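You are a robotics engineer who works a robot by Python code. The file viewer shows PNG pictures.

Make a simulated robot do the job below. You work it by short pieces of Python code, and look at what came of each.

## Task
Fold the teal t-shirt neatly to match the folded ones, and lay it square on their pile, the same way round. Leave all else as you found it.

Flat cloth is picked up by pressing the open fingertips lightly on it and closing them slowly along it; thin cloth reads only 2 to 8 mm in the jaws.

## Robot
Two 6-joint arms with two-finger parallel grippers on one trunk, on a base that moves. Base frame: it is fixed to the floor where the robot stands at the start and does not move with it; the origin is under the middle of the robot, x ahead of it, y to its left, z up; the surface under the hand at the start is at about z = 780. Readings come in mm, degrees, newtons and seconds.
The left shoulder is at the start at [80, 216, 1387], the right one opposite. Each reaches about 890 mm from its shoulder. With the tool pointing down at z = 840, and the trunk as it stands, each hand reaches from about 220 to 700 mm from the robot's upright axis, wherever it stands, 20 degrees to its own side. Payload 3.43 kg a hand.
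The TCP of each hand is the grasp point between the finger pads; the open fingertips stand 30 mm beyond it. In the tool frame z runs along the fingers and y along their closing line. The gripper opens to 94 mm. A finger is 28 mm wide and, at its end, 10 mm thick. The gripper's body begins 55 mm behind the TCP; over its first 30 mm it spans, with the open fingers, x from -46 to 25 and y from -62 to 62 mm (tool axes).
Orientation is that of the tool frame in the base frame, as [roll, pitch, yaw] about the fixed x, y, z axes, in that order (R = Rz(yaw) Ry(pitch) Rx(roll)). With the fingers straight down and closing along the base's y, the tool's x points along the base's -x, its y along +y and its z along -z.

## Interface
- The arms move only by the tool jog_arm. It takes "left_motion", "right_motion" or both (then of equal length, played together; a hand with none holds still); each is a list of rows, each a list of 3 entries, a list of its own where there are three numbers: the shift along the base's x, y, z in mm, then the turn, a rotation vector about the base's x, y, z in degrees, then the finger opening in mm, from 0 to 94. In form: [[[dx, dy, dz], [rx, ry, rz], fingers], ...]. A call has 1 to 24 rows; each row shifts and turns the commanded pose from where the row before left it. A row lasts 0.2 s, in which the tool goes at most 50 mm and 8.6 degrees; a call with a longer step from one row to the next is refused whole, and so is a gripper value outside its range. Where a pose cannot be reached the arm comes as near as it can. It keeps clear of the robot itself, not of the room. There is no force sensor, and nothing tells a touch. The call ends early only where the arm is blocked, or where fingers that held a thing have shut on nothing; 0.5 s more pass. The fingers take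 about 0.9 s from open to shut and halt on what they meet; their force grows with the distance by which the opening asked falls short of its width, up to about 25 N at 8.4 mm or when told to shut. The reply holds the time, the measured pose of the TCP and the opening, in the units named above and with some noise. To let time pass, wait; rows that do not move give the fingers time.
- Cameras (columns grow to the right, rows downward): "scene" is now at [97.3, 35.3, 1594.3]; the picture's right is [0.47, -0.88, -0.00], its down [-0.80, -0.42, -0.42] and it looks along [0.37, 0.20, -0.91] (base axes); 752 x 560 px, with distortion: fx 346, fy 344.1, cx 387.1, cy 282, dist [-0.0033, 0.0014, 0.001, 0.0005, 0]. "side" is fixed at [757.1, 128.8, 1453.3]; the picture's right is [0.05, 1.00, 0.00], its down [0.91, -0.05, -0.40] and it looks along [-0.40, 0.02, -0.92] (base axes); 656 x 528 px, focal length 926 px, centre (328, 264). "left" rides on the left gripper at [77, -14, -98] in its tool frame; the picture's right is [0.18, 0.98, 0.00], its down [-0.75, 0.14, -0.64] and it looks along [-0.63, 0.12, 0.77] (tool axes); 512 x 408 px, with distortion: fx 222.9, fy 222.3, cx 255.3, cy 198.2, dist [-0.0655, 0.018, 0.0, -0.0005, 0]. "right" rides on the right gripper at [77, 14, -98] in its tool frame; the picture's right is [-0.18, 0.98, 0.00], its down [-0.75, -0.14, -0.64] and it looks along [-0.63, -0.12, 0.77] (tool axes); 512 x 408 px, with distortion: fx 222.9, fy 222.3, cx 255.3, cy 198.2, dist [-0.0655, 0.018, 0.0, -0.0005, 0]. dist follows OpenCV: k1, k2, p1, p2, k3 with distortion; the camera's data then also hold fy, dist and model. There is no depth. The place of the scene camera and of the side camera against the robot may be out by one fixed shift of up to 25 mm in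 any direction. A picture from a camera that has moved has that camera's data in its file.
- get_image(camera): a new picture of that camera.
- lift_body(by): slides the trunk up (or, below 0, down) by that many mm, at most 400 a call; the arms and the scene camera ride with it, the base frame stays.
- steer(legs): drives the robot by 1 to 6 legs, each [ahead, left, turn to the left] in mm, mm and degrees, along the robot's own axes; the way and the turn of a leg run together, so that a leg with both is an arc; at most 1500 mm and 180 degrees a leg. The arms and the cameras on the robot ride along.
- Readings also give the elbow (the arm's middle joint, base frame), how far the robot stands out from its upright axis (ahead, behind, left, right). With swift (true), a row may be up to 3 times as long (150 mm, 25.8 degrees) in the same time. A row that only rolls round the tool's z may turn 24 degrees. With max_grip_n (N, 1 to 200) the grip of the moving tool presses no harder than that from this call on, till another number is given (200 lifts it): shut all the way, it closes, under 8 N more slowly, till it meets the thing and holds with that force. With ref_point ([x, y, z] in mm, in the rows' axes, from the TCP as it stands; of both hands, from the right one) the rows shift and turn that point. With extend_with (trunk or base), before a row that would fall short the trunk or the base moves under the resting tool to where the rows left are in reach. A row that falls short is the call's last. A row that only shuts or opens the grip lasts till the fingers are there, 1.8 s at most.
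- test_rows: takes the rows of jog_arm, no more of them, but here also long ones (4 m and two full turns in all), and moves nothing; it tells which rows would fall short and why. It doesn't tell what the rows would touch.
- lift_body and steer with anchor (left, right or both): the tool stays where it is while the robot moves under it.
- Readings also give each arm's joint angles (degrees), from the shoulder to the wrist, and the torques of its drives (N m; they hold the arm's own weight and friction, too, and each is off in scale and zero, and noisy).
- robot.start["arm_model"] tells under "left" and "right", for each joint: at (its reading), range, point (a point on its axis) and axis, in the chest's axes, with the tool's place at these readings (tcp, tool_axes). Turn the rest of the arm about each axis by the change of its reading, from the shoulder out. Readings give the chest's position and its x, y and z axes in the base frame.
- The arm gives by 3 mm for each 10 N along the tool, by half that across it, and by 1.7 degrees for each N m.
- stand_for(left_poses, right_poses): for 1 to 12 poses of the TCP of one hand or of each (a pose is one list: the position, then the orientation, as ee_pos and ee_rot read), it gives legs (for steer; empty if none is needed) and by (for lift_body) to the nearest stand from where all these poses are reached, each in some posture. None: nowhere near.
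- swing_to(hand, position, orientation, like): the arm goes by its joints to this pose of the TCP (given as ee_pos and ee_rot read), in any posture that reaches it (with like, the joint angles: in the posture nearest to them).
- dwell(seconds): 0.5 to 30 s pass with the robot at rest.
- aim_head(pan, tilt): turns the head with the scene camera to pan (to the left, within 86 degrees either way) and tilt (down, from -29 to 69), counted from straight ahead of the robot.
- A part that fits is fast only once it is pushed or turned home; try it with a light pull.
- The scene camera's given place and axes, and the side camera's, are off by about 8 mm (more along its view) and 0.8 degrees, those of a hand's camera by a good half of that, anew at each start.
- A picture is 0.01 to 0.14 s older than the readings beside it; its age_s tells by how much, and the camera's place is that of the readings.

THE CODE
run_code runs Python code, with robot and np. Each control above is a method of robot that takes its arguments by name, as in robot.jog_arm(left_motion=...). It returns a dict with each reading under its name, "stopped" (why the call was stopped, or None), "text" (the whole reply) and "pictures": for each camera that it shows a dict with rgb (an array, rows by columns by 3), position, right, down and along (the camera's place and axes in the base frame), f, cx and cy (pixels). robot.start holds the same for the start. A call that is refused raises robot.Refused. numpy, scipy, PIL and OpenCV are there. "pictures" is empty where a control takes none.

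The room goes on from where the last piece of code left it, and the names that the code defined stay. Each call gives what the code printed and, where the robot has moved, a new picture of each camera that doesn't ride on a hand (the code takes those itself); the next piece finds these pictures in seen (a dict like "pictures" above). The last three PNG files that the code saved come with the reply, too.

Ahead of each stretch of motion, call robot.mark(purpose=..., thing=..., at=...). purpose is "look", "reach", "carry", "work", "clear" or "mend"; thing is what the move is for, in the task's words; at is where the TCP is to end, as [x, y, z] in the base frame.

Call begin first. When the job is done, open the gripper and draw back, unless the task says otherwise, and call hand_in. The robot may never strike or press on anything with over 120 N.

Request:
begin()

```text
The code runs in /workdir/runs/start0.
t: 0.0
left_ee_pos: [427.7, 275.1, 915.3]
left_ee_rot: [-180.0, 0.0, -180.0]
left_gripper_width: 94.0
left_joint angles: [9.7, 1.6, 0.0, 112.4, 0.0, -113.9, -9.7]
left_joint torques: [0.01, 9.14, 0.06, 6.34, -0.01, 0.06, 0.02]
left_elbow: [127.0, 224.0, 1025.0]
right_ee_pos: [529.9, -41.7, 948.3]
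right_ee_rot: [180.0, 0.0, 179.8]
right_gripper_width: 94.0
right_joint angles: [-21.1, 22.7, 0.0, 89.7, 0.0, -112.4, 21.3]
right_joint torques: [0.44, 14.39, 0.38, 7.1, 0.08, -0.08, 0.1]
right_elbow: [243.0, -153.0, 1067.0]
trunk travel left (down, up): [-718.0, 122.0]
robot x, y, heading: [-0.5, 0.7, -0.2]
stands out: [580.0, 330.0, 340.0, 310.0]
chest position: [0.3, 0.1, 1386.4]
chest axes: [[1.0, 0.0, -0.0002], [0.0, 1.0, 0.0], [0.0002, 0.0, 1.0]]
head pan, tilt: [27.8, 65.0]
at 0 s; pictures: scene, side
```

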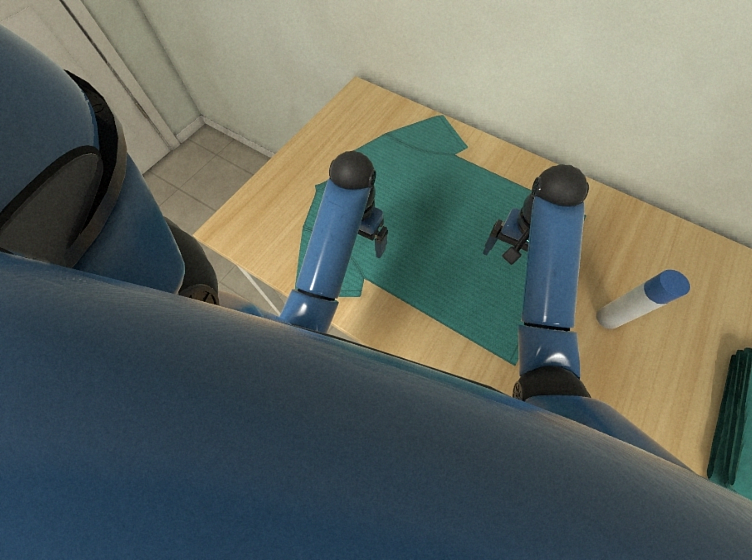

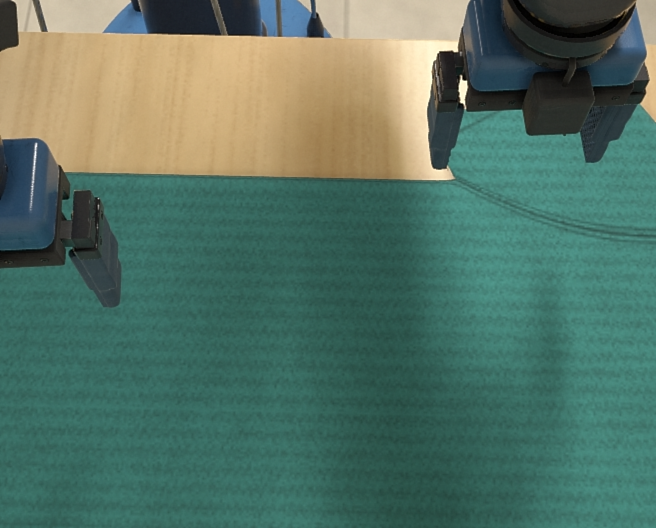

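```python
import numpy as np, cv2
from PIL import Image
print(robot.start.keys())
print(robot.start['arm_model'])
for k,v in robot.start['pictures'].items():
    print(k,{a:b for a,b in v.items() if a!='rgb'})
def save(p,name,s=2):
    im=Image.fromarray(p['rgb']); im=im.resize((im.width*s,im.height*s),Image.LANCZOS); im.save(name)
P={}
for c in ['left','right','scene']:
    r=robot.get_image(camera=c)
    P[c]=r['pictures'][c]
    print(c,{a:b for a,b in P[c].items() if a!='rgb'})
    save(P[c],c+'.png')
```

```text
dict_keys(['stopped', 'text', 't', 'left_ee_pos', 'left_ee_rot', 'left_gripper_width', 'left_joint angles', 'left_joint torques', 'left_elbow', 'right_ee_pos', 'right_ee_rot', 'right_gripper_width', 'right_joint angles', 'right_joint torques', 'right_elbow', 'trunk travel left (down, up)', 'robot x, y, heading', 'stands out', 'chest position', 'chest axes', 'head pan, tilt', 'pictures', 'arm_model'])
{'left': {'at': [9.68, 1.61, 0.0, 112.37, -0.04, -113.94, -9.74], 'range': [[-107.0, 107.0], [-66.0, 124.0], [0.0, 0.0], [2.0, 147.0], [-164.0, 164.0], [-115.0, 115.0], [-172.0, 172.0]], 'point': [[79.7, 215.6, 102.1], [79.7, 215.6, 0.2], [82.7, 216.1, -108.4], [126.3, 223.5, -361.0], [232.7, 241.7, -353.5], [427.1, 274.8, -265.7], [427.2, 274.9, -335.7]], 'axis': [[-0.0002, 0.0, 1.0], [0.1682, -0.9858, 0.0], [0.0, 0.0, 0.0], [0.1682, -0.9858, 0.0], [-0.9006, -0.1536, -0.4066], [0.1684, -0.9857, -0.0006], [-0.0009, -0.0008, 1.0]], 'slides': [False, False, False, False, False, False, False], 'tcp': [427.3, 275.0, -470.7], 'tool_axes': [[-1.0, 0.0007, -0.0009], [0.0007, 1.0, 0.0008], [0.0009, 0.0008, -1.0]]}, 'right': {'at': [-21.14, 22.75, 0.0, 89.69, 0.0, -112.37, 21.3], 'range': [[-107.0, 107.0], [-66.0, 124.0], [0.0, 0.0], [2.0, 147.0], [-164.0, 164.0], [-115.0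, 115.0], [-172.0, 172.0]], 'point': [[79.7, -215.7, 102.1], [79.7, -215.7, 0.2], [118.9, -200.5, -100.0], [242.3, -152.8, -319.7], [343.1, -113.8, -315.1], [529.2, -41.9, -232.6], [529.3, -41.8, -302.6]], 'axis': [[0.0002, 0.0, -1.0], [0.3607, -0.9327, 0.0], [0.0, 0.0, 0.0], [0.3607, -0.9327, 0.0], [0.862, 0.3334, 0.3818], [0.3607, -0.9327, 0.0], [0.0013, 0.0005, -1.0]], 'slides': [False, False, False, False, False, False, False], 'tcp': [529.5, -41.7, -437.6], 'tool_axes': [[-1.0, 0.0026, -0.0013], [0.0026, 1.0, 0.0005], [0.0013, 0.0005, -1.0]]}}
scene {'position': array([  97.3,   35.3, 1594.3]), 'right': array([ 4.658e-01, -8.849e-01, -1.000e-04]), 'down': array([-0.8022, -0.4222, -0.4221]), 'along': array([ 0.3735,  0.1966, -0.9066]), 'f': 346.0, 'cx': 387.1, 'cy': 282.0, 'fy': 344.1, 'dist': array([-0.0033,  0.0014,  0.001 ,  0.0005,  0.    ]), 'model': 'radial', 'age_s': 0.042}
right {'position': array([ 452.4,  -27.4, 1046.5]), 'right': array([ 1.884e-01,  9.821e-01, -2.000e-04]), 'down': array([ 0.7516, -0.144 ,  0.6438]), 'along': array([ 0.6322, -0.1215, -0.7652]), 'f': 222.9, 'cx': 255.3, 'cy': 198.2, 'fy': 222.3, 'dist': array([-0.0655,  0.018 ,  0.    , -0.0005,  0.    ]), 'model': 'radial', 'age_s': 0.036}
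left {'position': array([ 351.7,  261.4, 1012.7]), 'right': array([-1.816e-01,  9.833e-01, -8.000e-04]), 'down': array([0.7529, 0.1396, 0.6432]), 'along': array([ 0.6326,  0.1162, -0.7657]), 'f': 222.9, 'cx': 255.3, 'cy': 198.2, 'fy': 222.3, 'dist': array([-0.0655,  0.018 ,  0.    , -0.0005,  0.    ]), 'model': 'radial', 'age_s': 0.032}
side {'position': array([ 757.1,  128.8, 1453.3]), 'right': array([0.0493, 0.9988, 0.    ]), 'down': array([ 0.914 , -0.0451, -0.4032]), 'along': array([-0.4027,  0.0199, -0.9151]), 'f': 926.3, 'cx': 328.0, 'cy': 264.0, 'age_s': 0.049}
left {'position': array([ 351.7,  261.4, 1012.7]), 'right': array([-1.816e-01,  9.833e-01, -8.000e-04]), 'down': array([0.7529, 0.1396, 0.6432]), 'along': array([ 0.6326,  0.1162, -0.7657]), 'f': 222.9, 'cx': 255.3, 'cy': 198.2, 'fy': 222.3, 'dist': array([-0.0655,  0.018 ,  0.    , -0.0005,  0.    ]), 'model': 'radial', 'age_s': 0.032}
right {'position': array([ 452.4,  -27.4, 1046.5]), 'right': array([ 1.884e-01,  9.821e-01, -2.000e-04]), 'down': array([ 0.7516, -0.144 ,  0.6438]), 'along': array([ 0.6322, -0.1215, -0.7652]), 'f': 222.9, 'cx': 255.3, 'cy': 198.2, 'fy': 222.3, 'dist': array([-0.0655,  0.018 ,  0.    , -0.0005,  0.    ]), 'model': 'radial', 'age_s': 0.036}
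scene {'position': array([  97.3,   35.3, 1594.3]), 'right': array([ 4.658e-01, -8.849e-01, -1.000e-04]), 'down': array([-0.8022, -0.4222, -0.4221]), 'along': array([ 0.3735,  0.1966, -0.9066]), 'f': 346.0, 'cx': 387.1, 'cy': 282.0, 'fy': 344.1, 'dist': array([-0.0033,  0.0014,  0.001 ,  0.0005,  0.    ]), 'model': 'radial', 'age_s': 0.042}
at 0 s; pictures: left.png, right.png, scene.png
```

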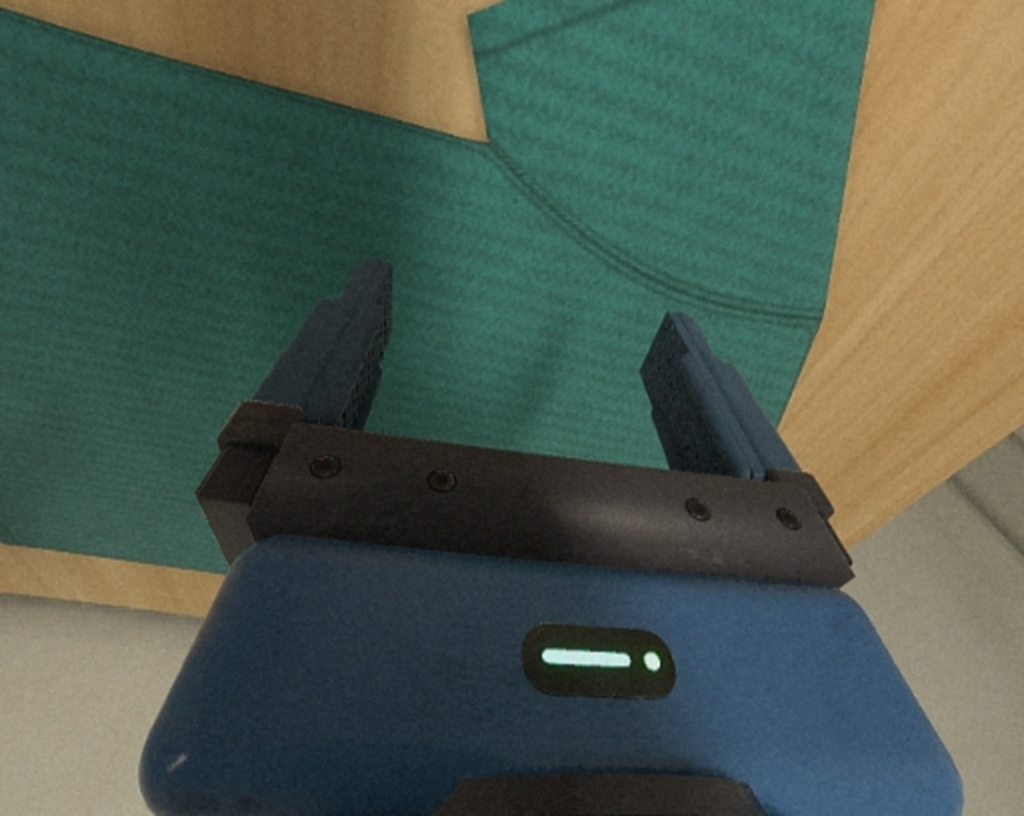

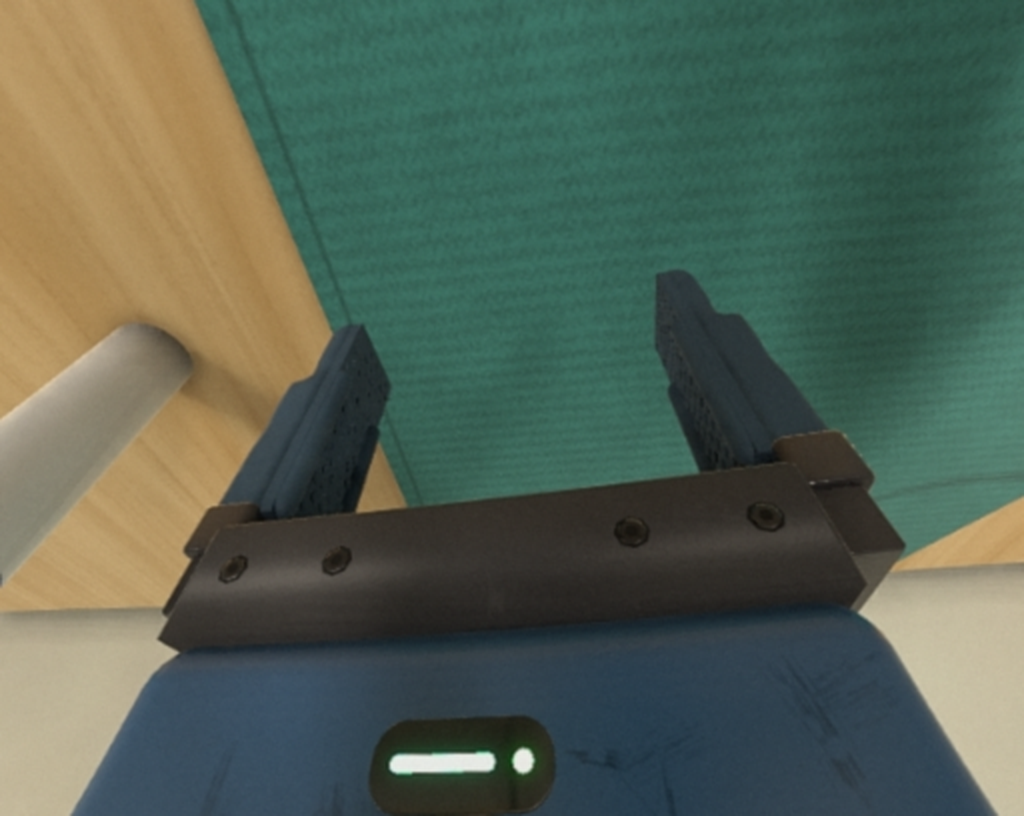

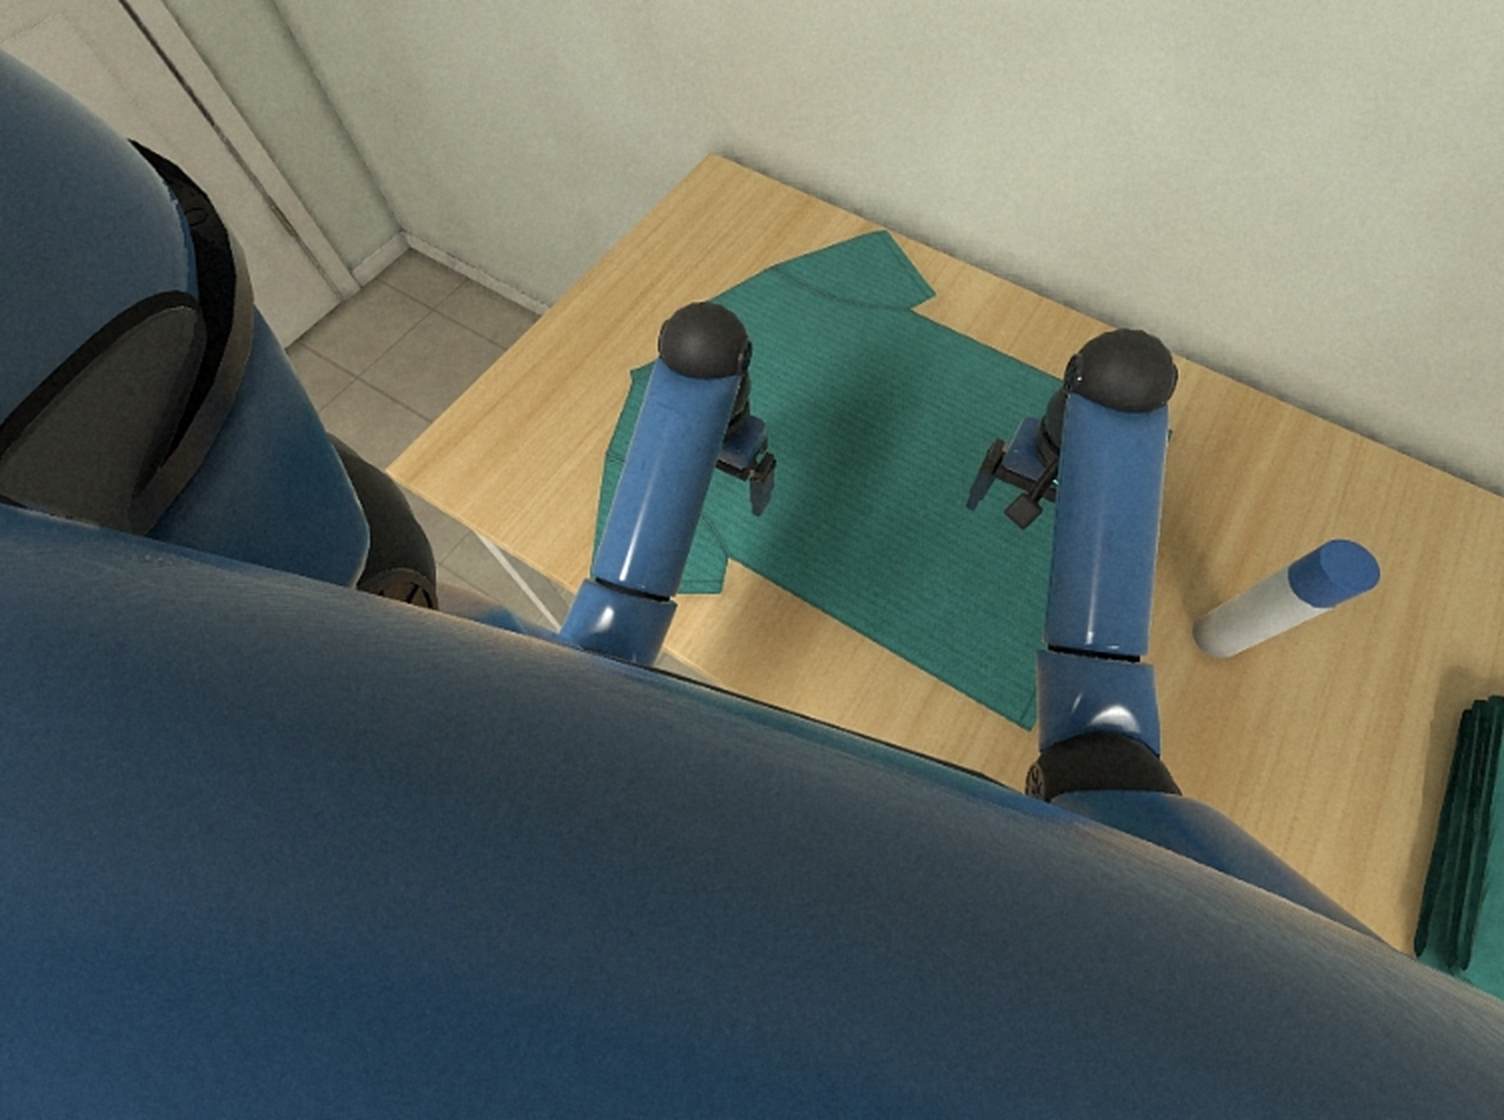

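```python
P0=dict(P); P0['side']=robot.start['pictures']['side']
robot.mark(purpose='look',thing='pile of folded t-shirts',at=[529.9,-41.7,948.3])
r=robot.aim_head(pan=-50,tilt=52)
print(r['text'])
p=robot.get_image(camera='scene')['pictures']['scene']; P1=p
save(p,'scene.png')
print({a:b for a,b in p.items() if a!='rgb'})
```

```text
t: 1.9
left_ee_pos: [427.7, 275.1, 915.3]
left_ee_rot: [-180.0, 0.0, -180.0]
left_gripper_width: 94.0
left_joint angles: [9.7, 1.6, 0.0, 112.4, 0.0, -113.9, -9.7]
left_joint torques: [-0.26, 9.28, 0.09, 6.35, 0.04, 0.05, 0.02]
left_elbow: [127.0, 224.0, 1025.0]
right_ee_pos: [529.9, -41.7, 948.3]
right_ee_rot: [180.0, 0.1, 179.8]
right_gripper_width: 94.0
right_joint angles: [-21.1, 22.7, 0.0, 89.7, 0.0, -112.4, 21.3]
right_joint torques: [0.19, 14.85, 0.53, 7.37, 0.06, -0.06, 0.02]
right_elbow: [243.0, -153.0, 1067.0]
trunk travel left (down, up): [-718.0, 122.0]
robot x, y, heading: [-0.5, 0.7, -0.2]
stands out: [580.0, 330.0, 340.0, 310.0]
chest position: [0.3, 0.1, 1386.4]
chest axes: [[1.0, 0.0, -0.0002], [0.0, 1.0, 0.0], [0.0002, 0.0, 1.0]]
head pan, tilt: [-50.0, 52.0]
{'position': array([  92.6,  -74.2, 1614. ]), 'right': array([-7.665e-01, -6.423e-01,  2.000e-04]), 'down': array([-0.5064,  0.6042, -0.6152]), 'along': array([ 0.395 , -0.4716, -0.7884]), 'f': 346.0, 'cx': 387.1, 'cy': 282.0, 'fy': 344.1, 'dist': array([-0.0033,  0.0014,  0.001 ,  0.0005,  0.    ]), 'model': 'radial', 'age_s': 0.039}
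at 2 s; pictures: scene, side, scene.png
```

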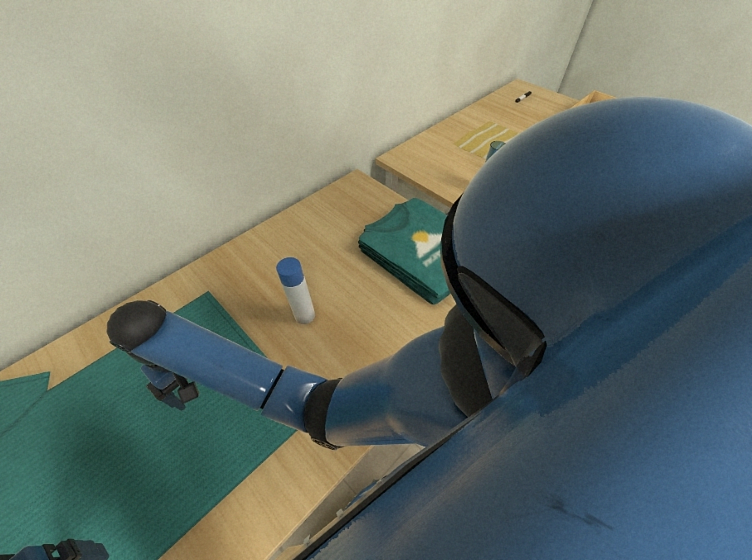

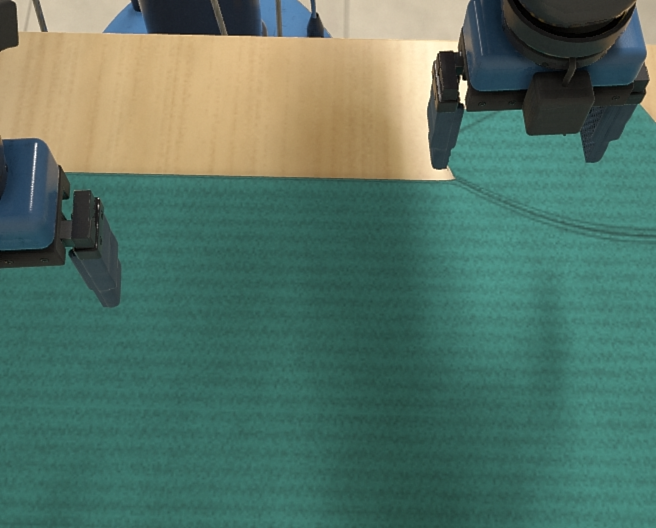

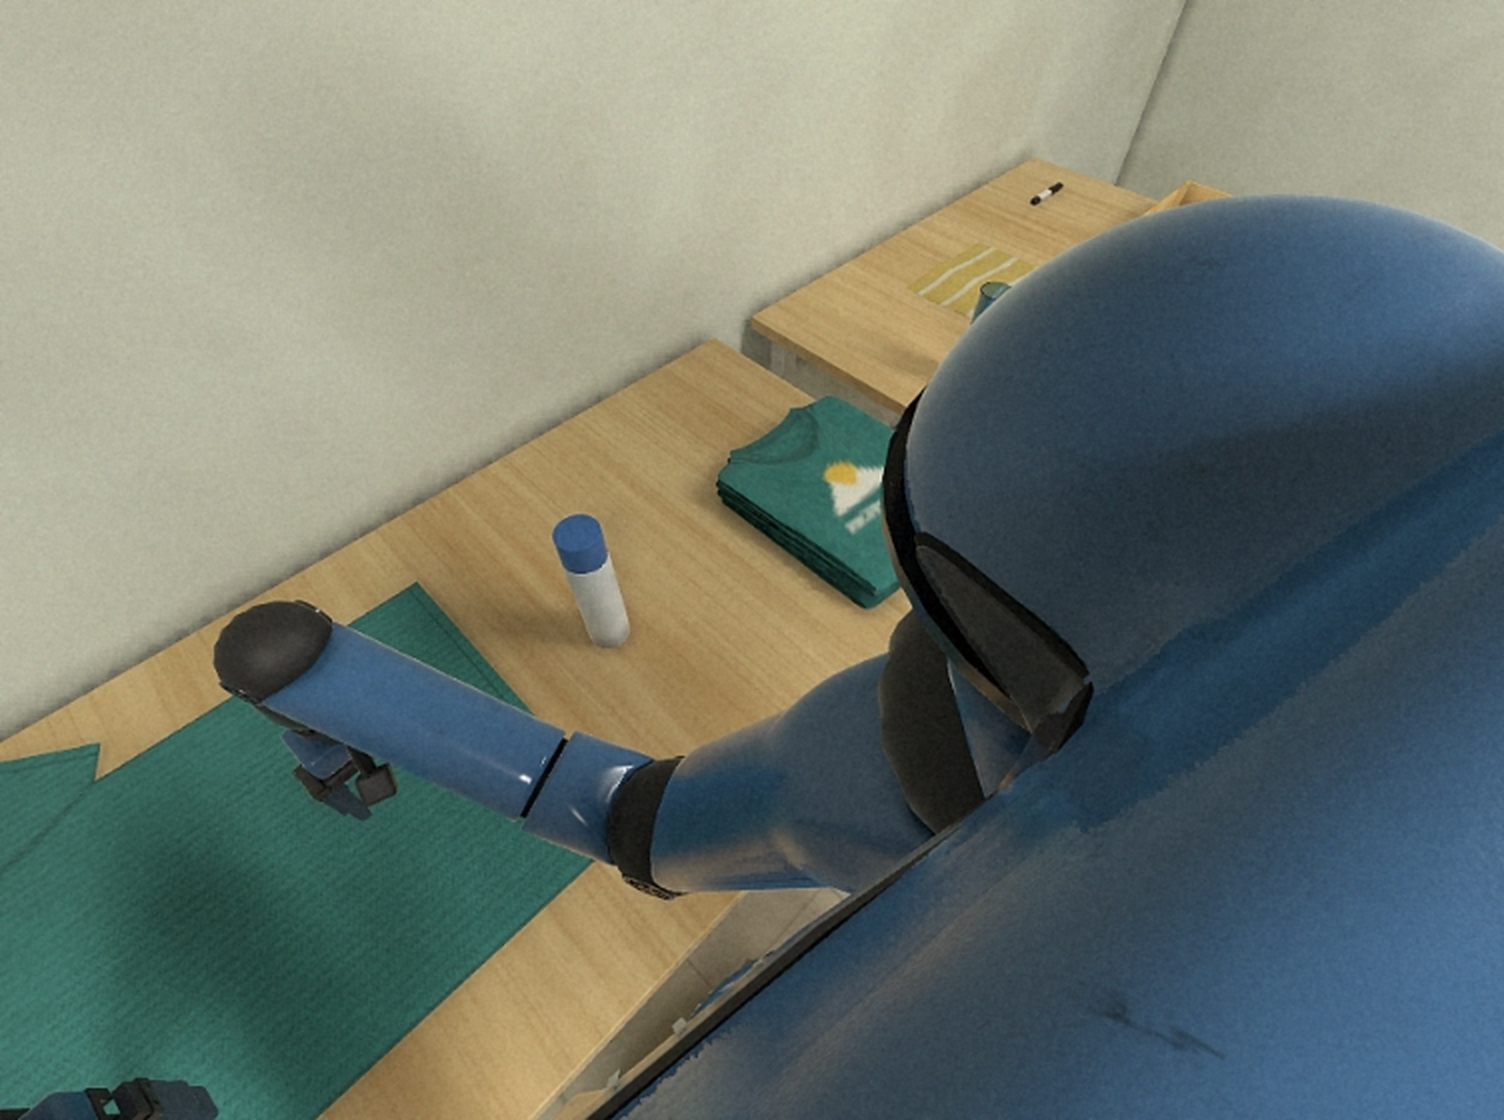

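```python
def proj(p,X):
    X=np.asarray(X,float); d=X-p['position']
    x=d@p['right']; y=d@p['down']; z=d@p['along']
    z=np.where(z>1e-3,z,np.nan)
    x=x/z;y=y/z
    if 'dist' in p:
        k1,k2,p1,p2,k3=p['dist']; r2=x*x+y*y; f=1+k1*r2+k2*r2*r2+k3*r2**3
        x,y=x*f+2*p1*x*y+p2*(r2+2*x*x), y*f+p1*(r2+2*y*y)+2*p2*x*y
    return np.stack([p['f']*x+p['cx'],p.get('fy',p['f'])*y+p['cy']],-1)
def ray(p,u,v):
    K=np.array([[p['f'],0,p['cx']],[0,p.get('fy',p['f']),p['cy']],[0,0,1.]])
    q=cv2.undistortPointsIter(np.array([[[u,v]]],float),K,np.array(p.get('dist',np.zeros(5)),float),None,None,(3,50,1e-9))[0,0]
    d=q[0]*p['right']+q[1]*p['down']+p['along']; return d/np.linalg.norm(d)
def onz(p,u,v,z=780):
    d=ray(p,u,v); return p['position']+d*(z-p['position'][2])/d[2]
def tri(obs):
    A=np.zeros((3,3));b=np.zeros(3)
    for p,u,v in obs:
        d=ray(p,u,v);M=np.eye(3)-np.outer(d,d);A+=M;b+=M@p['position']
    X=np.linalg.solve(A,b)
    return X,[np.round(proj(p,X)-[u,v],1) for p,u,v in obs]
def top(p,name=None,xr=(200,1050),yr=(-1000,700),z=780,s=1.0,grid=100):
    xs=np.arange(xr[1],xr[0],-1/s); ys=np.arange(yr[1],yr[0],-1/s)
    Y,X=np.meshgrid(ys,xs); W=np.stack([X,Y,np.full_like(X,z)],-1)
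    uv=np.nan_to_num(proj(p,W),nan=-10).astype(np.float32)
    im=cv2.remap(np.ascontiguousarray(p['rgb']),uv[...,0],uv[...,1],cv2.INTER_CUBIC)
    if grid:
        ov=im.copy()
        for x in range(int(np.ceil(xr[0]/grid))*grid,xr[1],grid):
            r=int((xr[1]-x)*s); cv2.line(ov,(0,r),(im.shape[1],r),(255,255,255),1); cv2.putText(im,str(x),(2,r-2),0,0.45,(255,0,0),1);cv2.putText(ov,str(x),(2,r-2),0,0.45,(255,0,0),1)
        for y in range(int(np.ceil(yr[0]/grid))*grid,yr[1],grid):
            c=int((yr[1]-y)*s); cv2.line(ov,(c,0),(c,im.shape[0]),(255,255,255),1); cv2.putText(im,str(y),(c+2,12),0,0.45,(255,0,0),1);cv2.putText(ov,str(y),(c+2,12),0,0.45,(255,0,0),1)
        im=cv2.addWeighted(im,0.75,ov,0.25,0)
    if name: Image.fromarray(im).save(name)
    return im
top(P0['scene'],'t0.png'); top(P1,'t1.png'); top(P0['side'],'t2.png')
```

```text
at 2 s; pictures: t0.png, t1.png, t2.png
```

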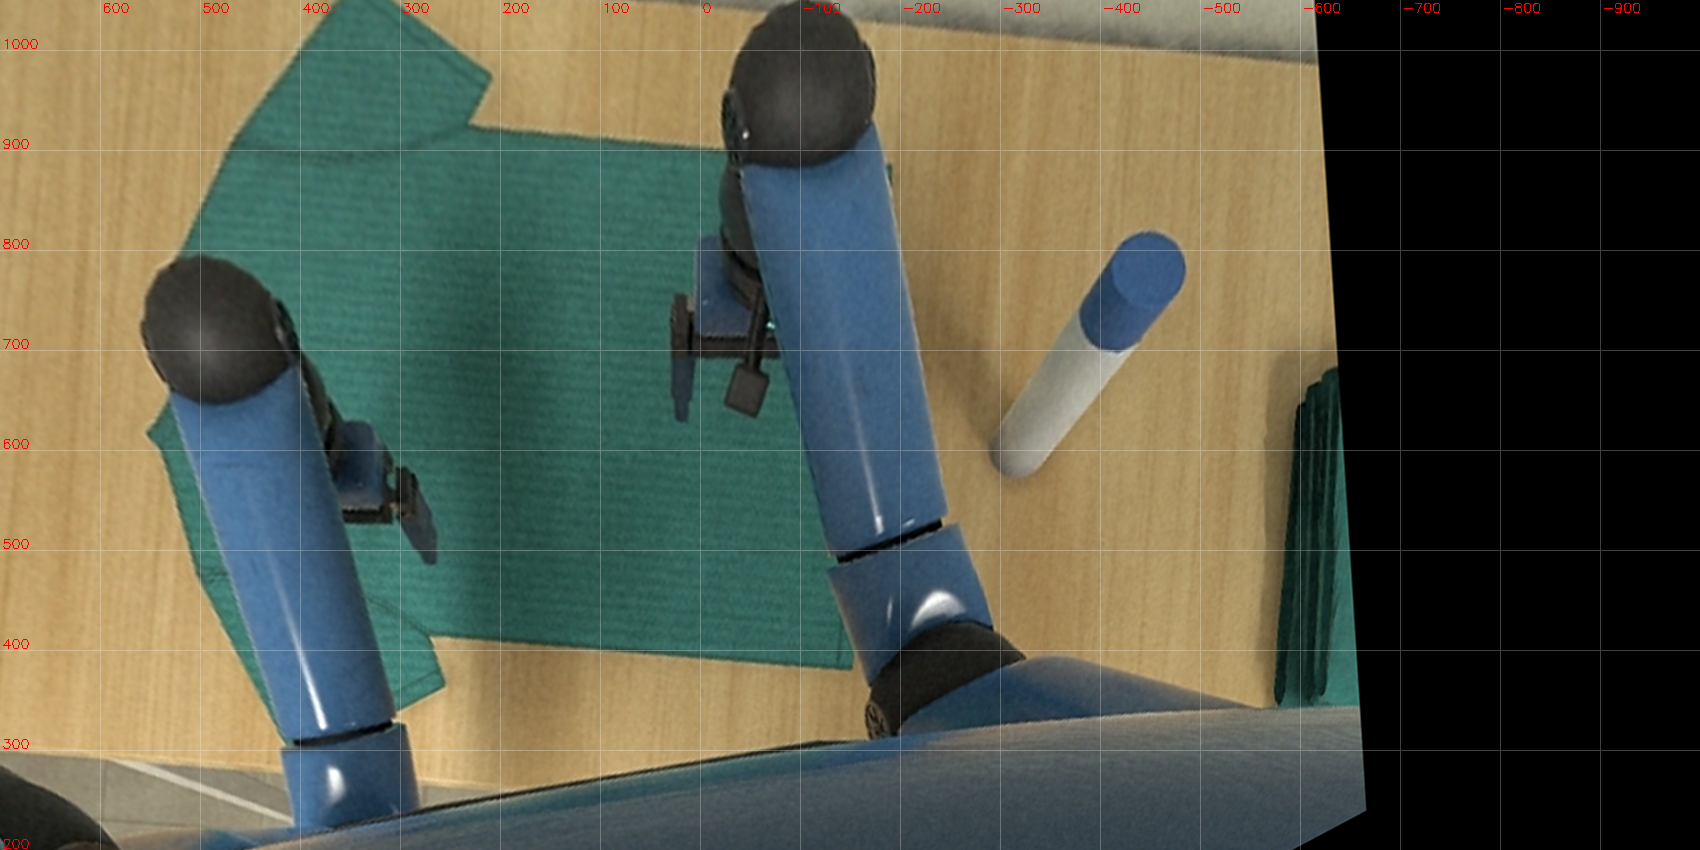

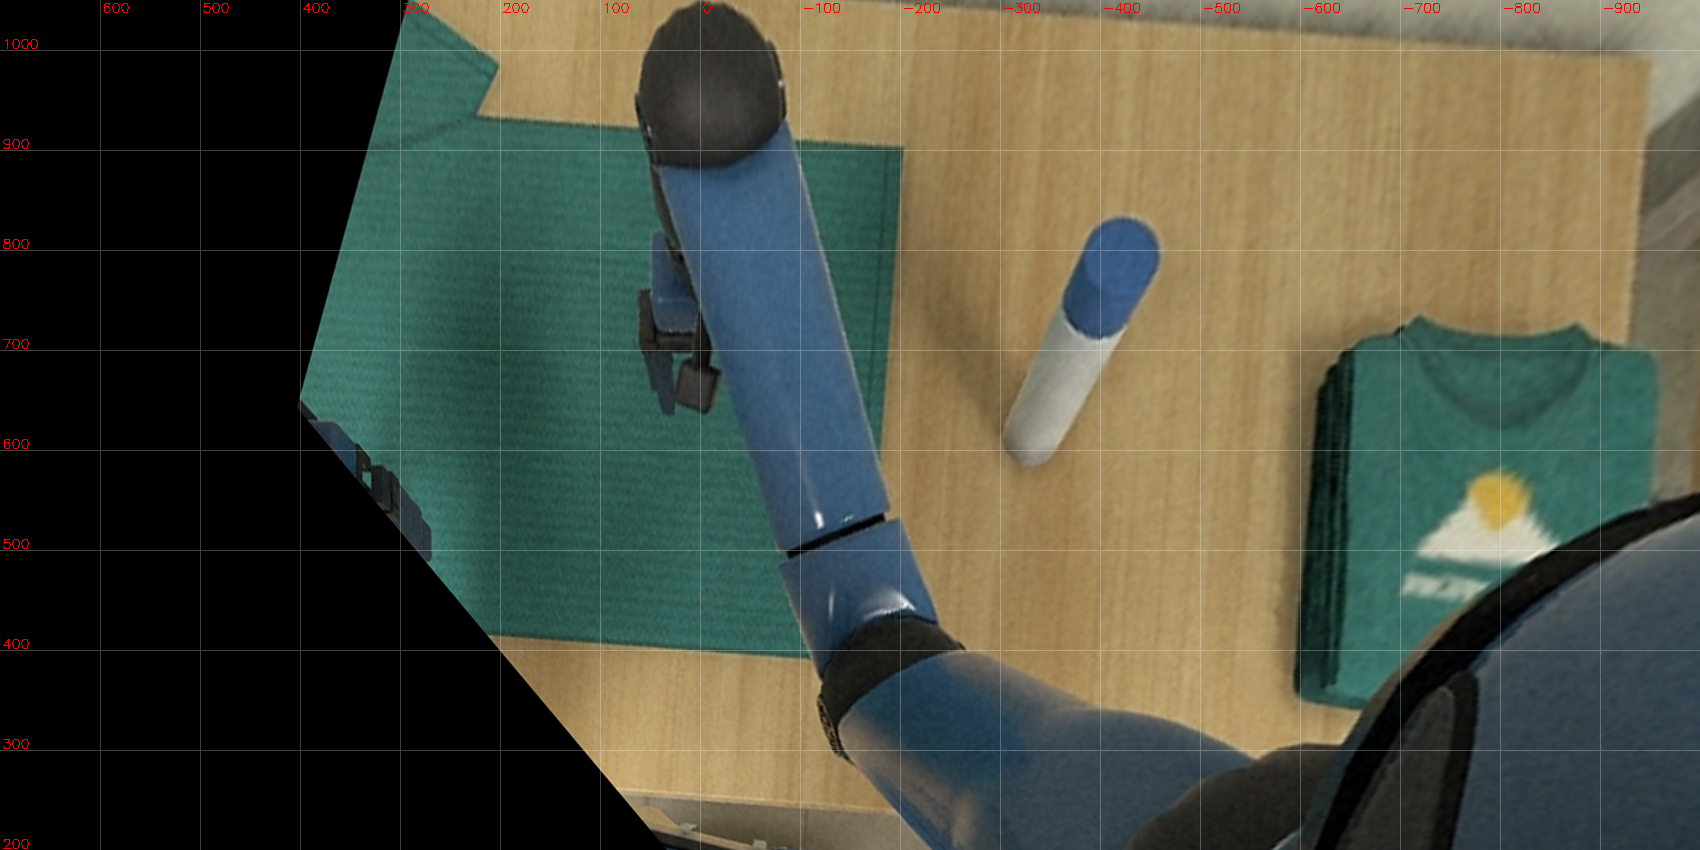

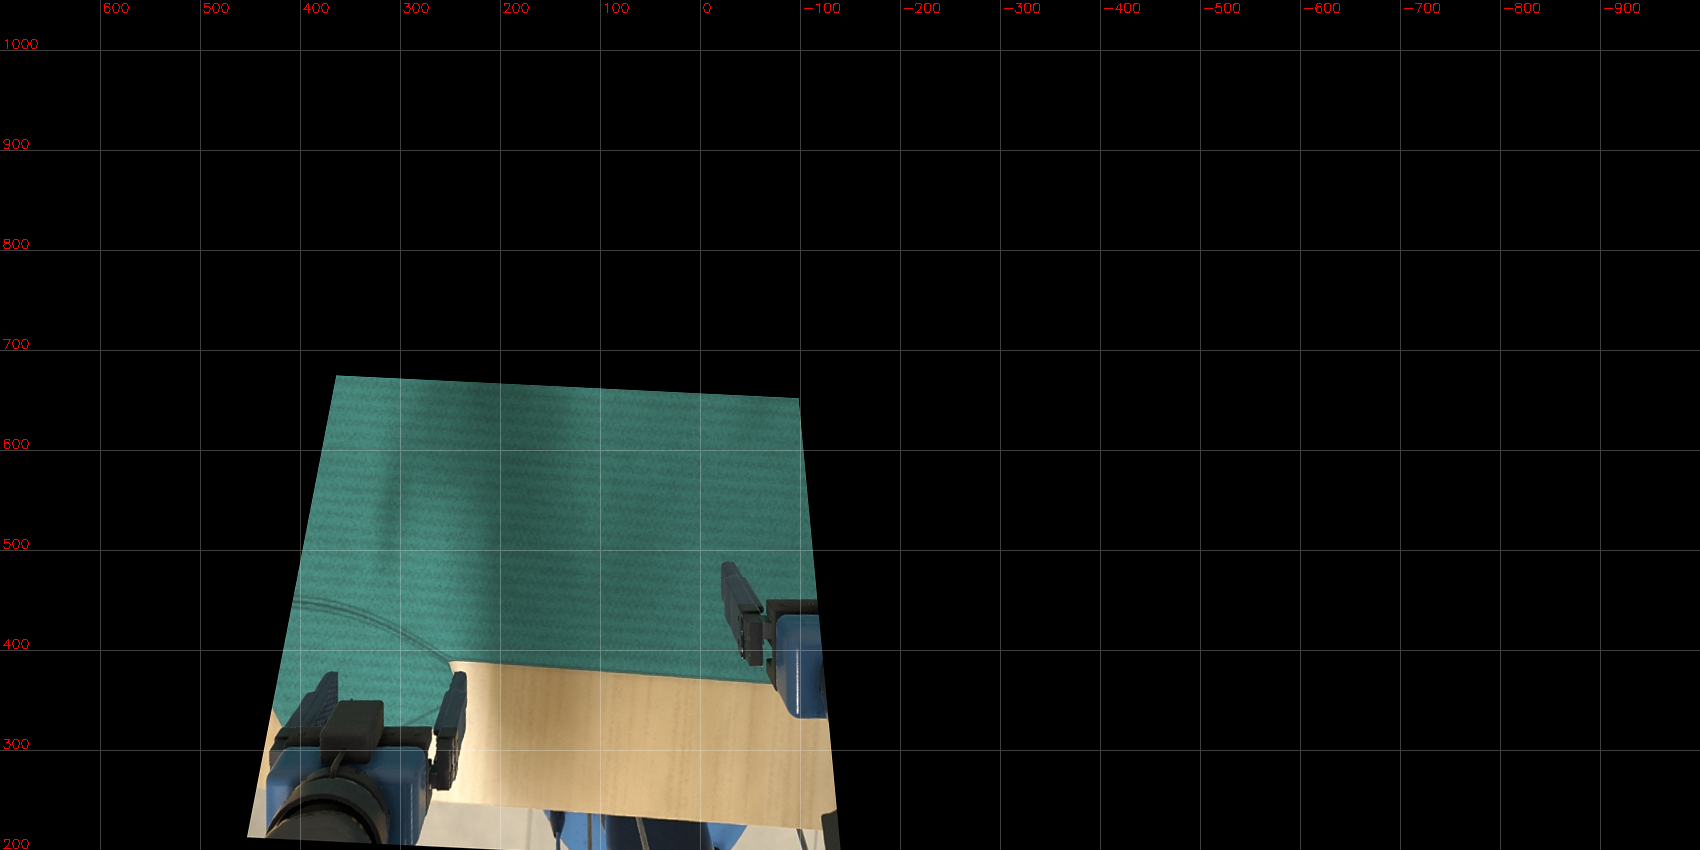

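```python
top(P0['left'],'t0.png',xr=(200,1100),yr=(-500,700),s=1.3); top(P0['right'],'t1.png',xr=(200,1100),yr=(-500,700),s=1.3)
im=Image.fromarray(P1['rgb']).crop((340,180,480,320)).resize((1120,1120),Image.BICUBIC); im.save('t2.png')
```

```text
at 2 s; pictures: t0.png, t1.png, t2.png
```

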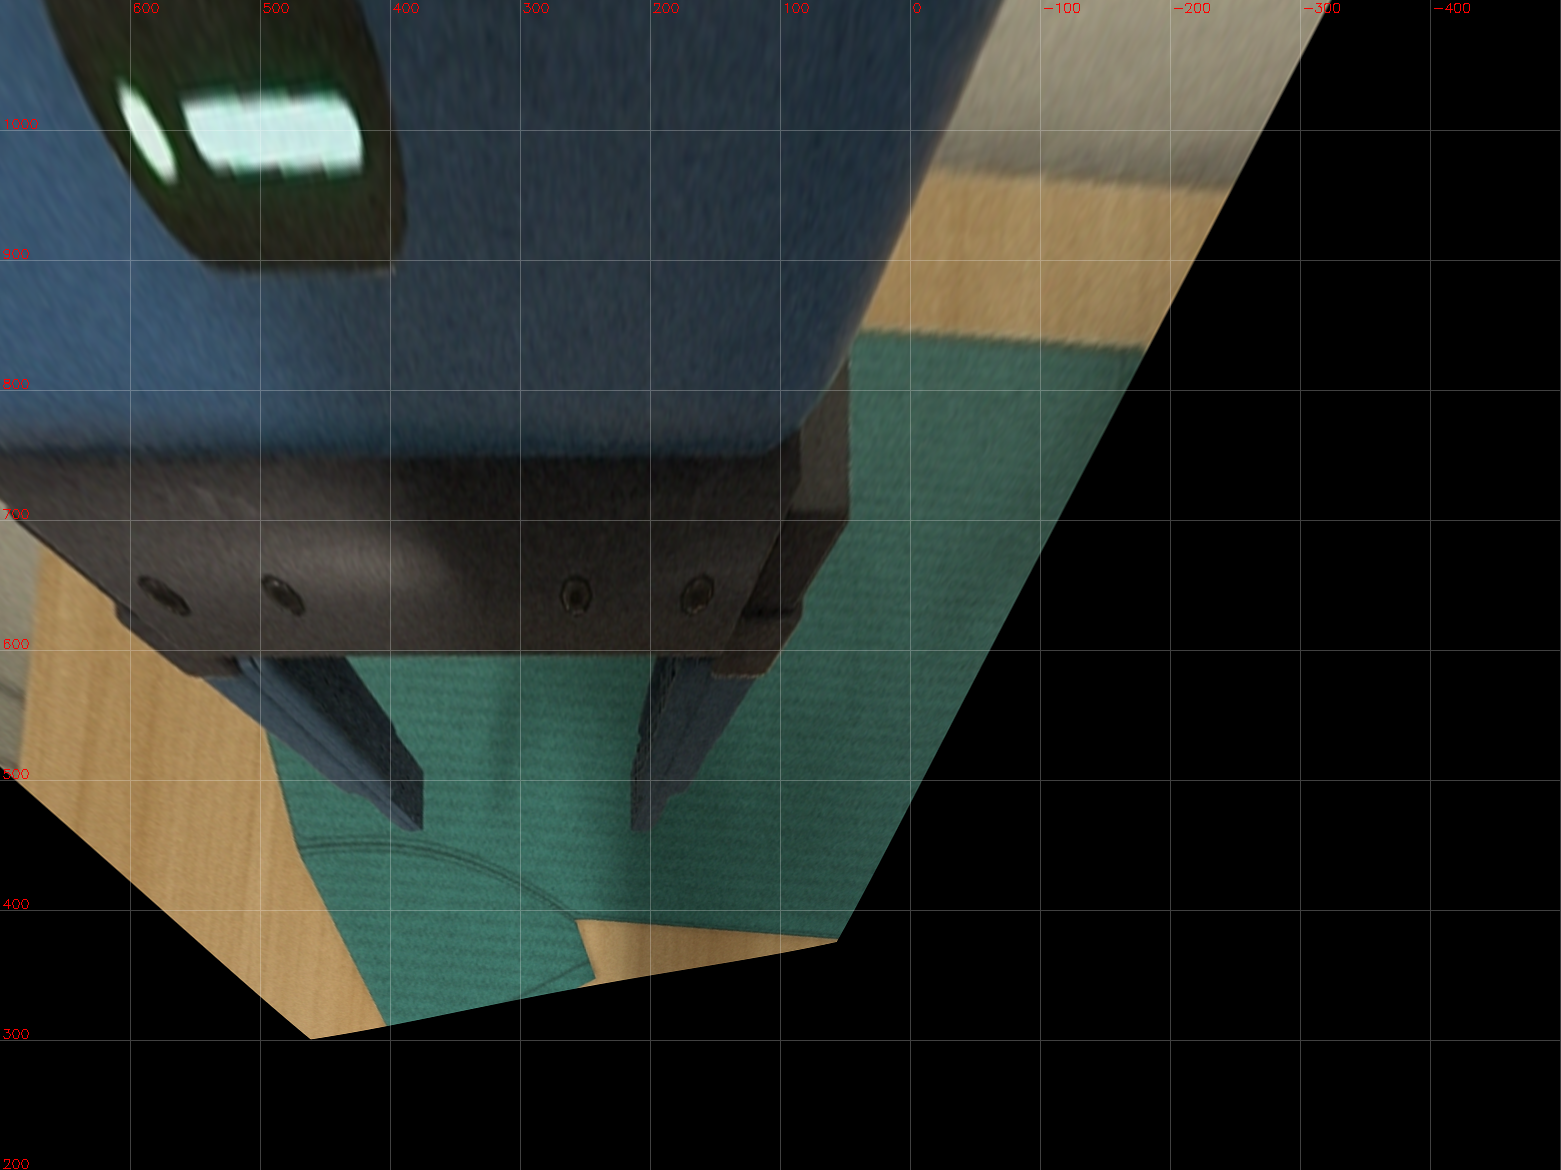

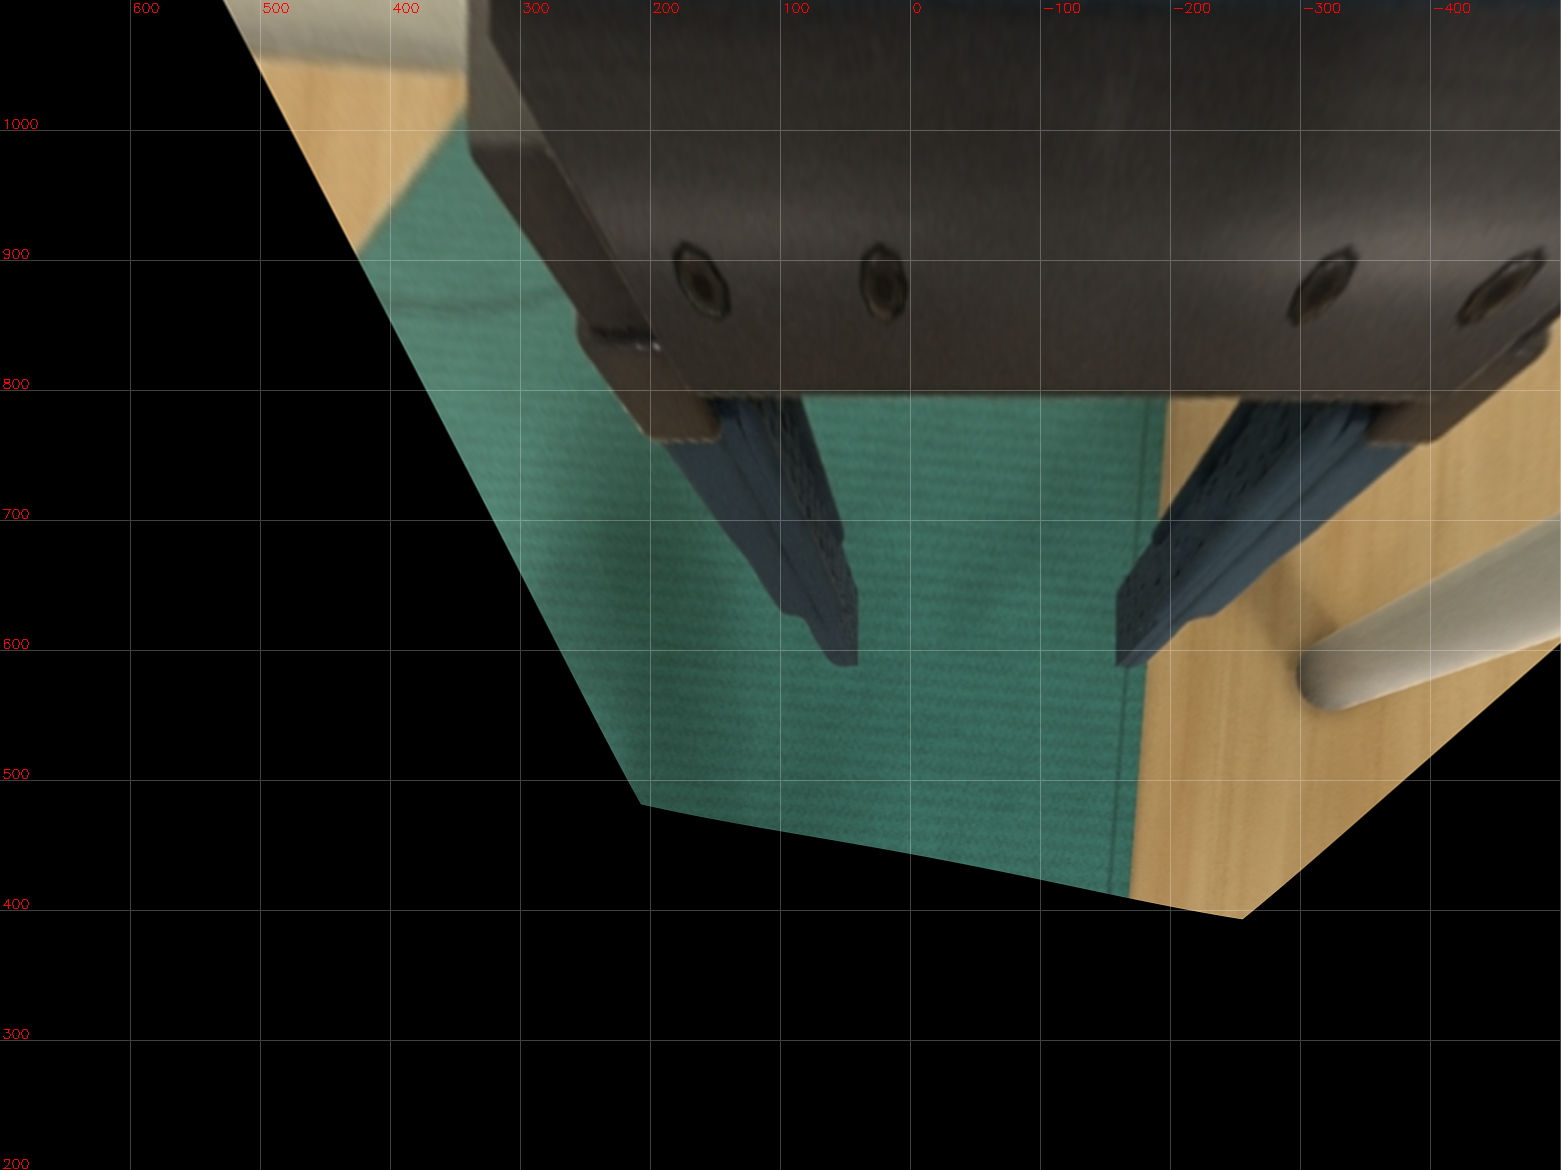

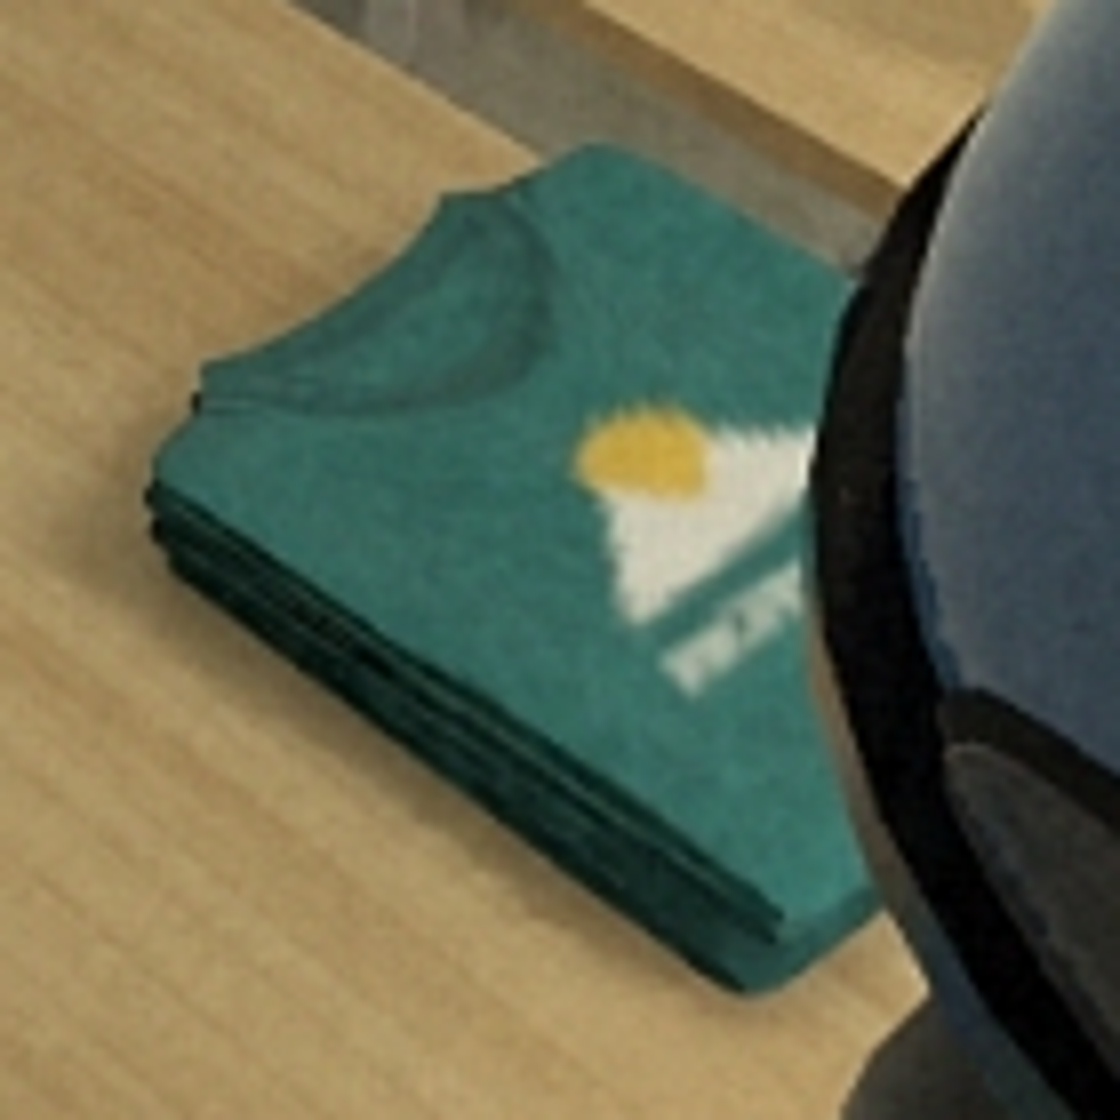

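```python
def crops(items,name,R=16,S=10,cols=5):
    tiles=[]
    for lab,p,u,v in items:
        M=np.array([[1/S,0,u-R],[0,1/S,v-R]],float)
        t=cv2.warpAffine(np.ascontiguousarray(p['rgb']),M,(2*R*S,2*R*S),flags=cv2.INTER_CUBIC|cv2.WARP_INVERSE_MAP)
        c=R*S
        for a,b in [((c-25,c),(c-6,c)),((c+6,c),(c+25,c)),((c,c-25),(c,c-6)),((c,c+6),(c,c+25))]: cv2.line(t,a,b,(255,0,0),1)
        cv2.putText(t,'%s %.1f %.1f'%(lab,u,v),(3,14),0,0.45,(255,255,0),1); tiles.append(t)
    while len(tiles)%cols: tiles.append(np.zeros_like(tiles[0]))
    Image.fromarray(np.vstack([np.hstack(tiles[i:i+cols]) for i in range(0,len(tiles),cols)])).save(name)
S0=P0['scene'];SD=P0['side'];L0=P0['left'];R0=P0['right']
items=[('nArm',S0,363.5,278.5),('nCuffB',S0,360.5,296),('nSh',S0,302.5,227.5),('nHem',S0,515,364),('fArm',S0,455.5,154.5),('fCuffB',S0,467,146.5),('fCuffT',S0,442.5,115),('nCol',S0,315,185),('fSh',S0,387,132.5),('fHem',S0,586,215),
('fHem',P1,208,291),('fArm',P1,47.5,389.5),('fCuffB',P1,49.5,371.5),('nArm',L0,243.5,71),('nCuffB',L0,234,7.5),('nSh',L0,411,158),('nArm',SD,455,179),('tFL',S0,356,76),('tNL',S0,193,235),('tFR',P1,357,169)]
crops(items,'t0.png')
Image.fromarray(SD['rgb']).resize((1312,1056),Image.BICUBIC).save('t1.png')
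```

```text
at 2 s; pictures: t0.png, t1.png
```

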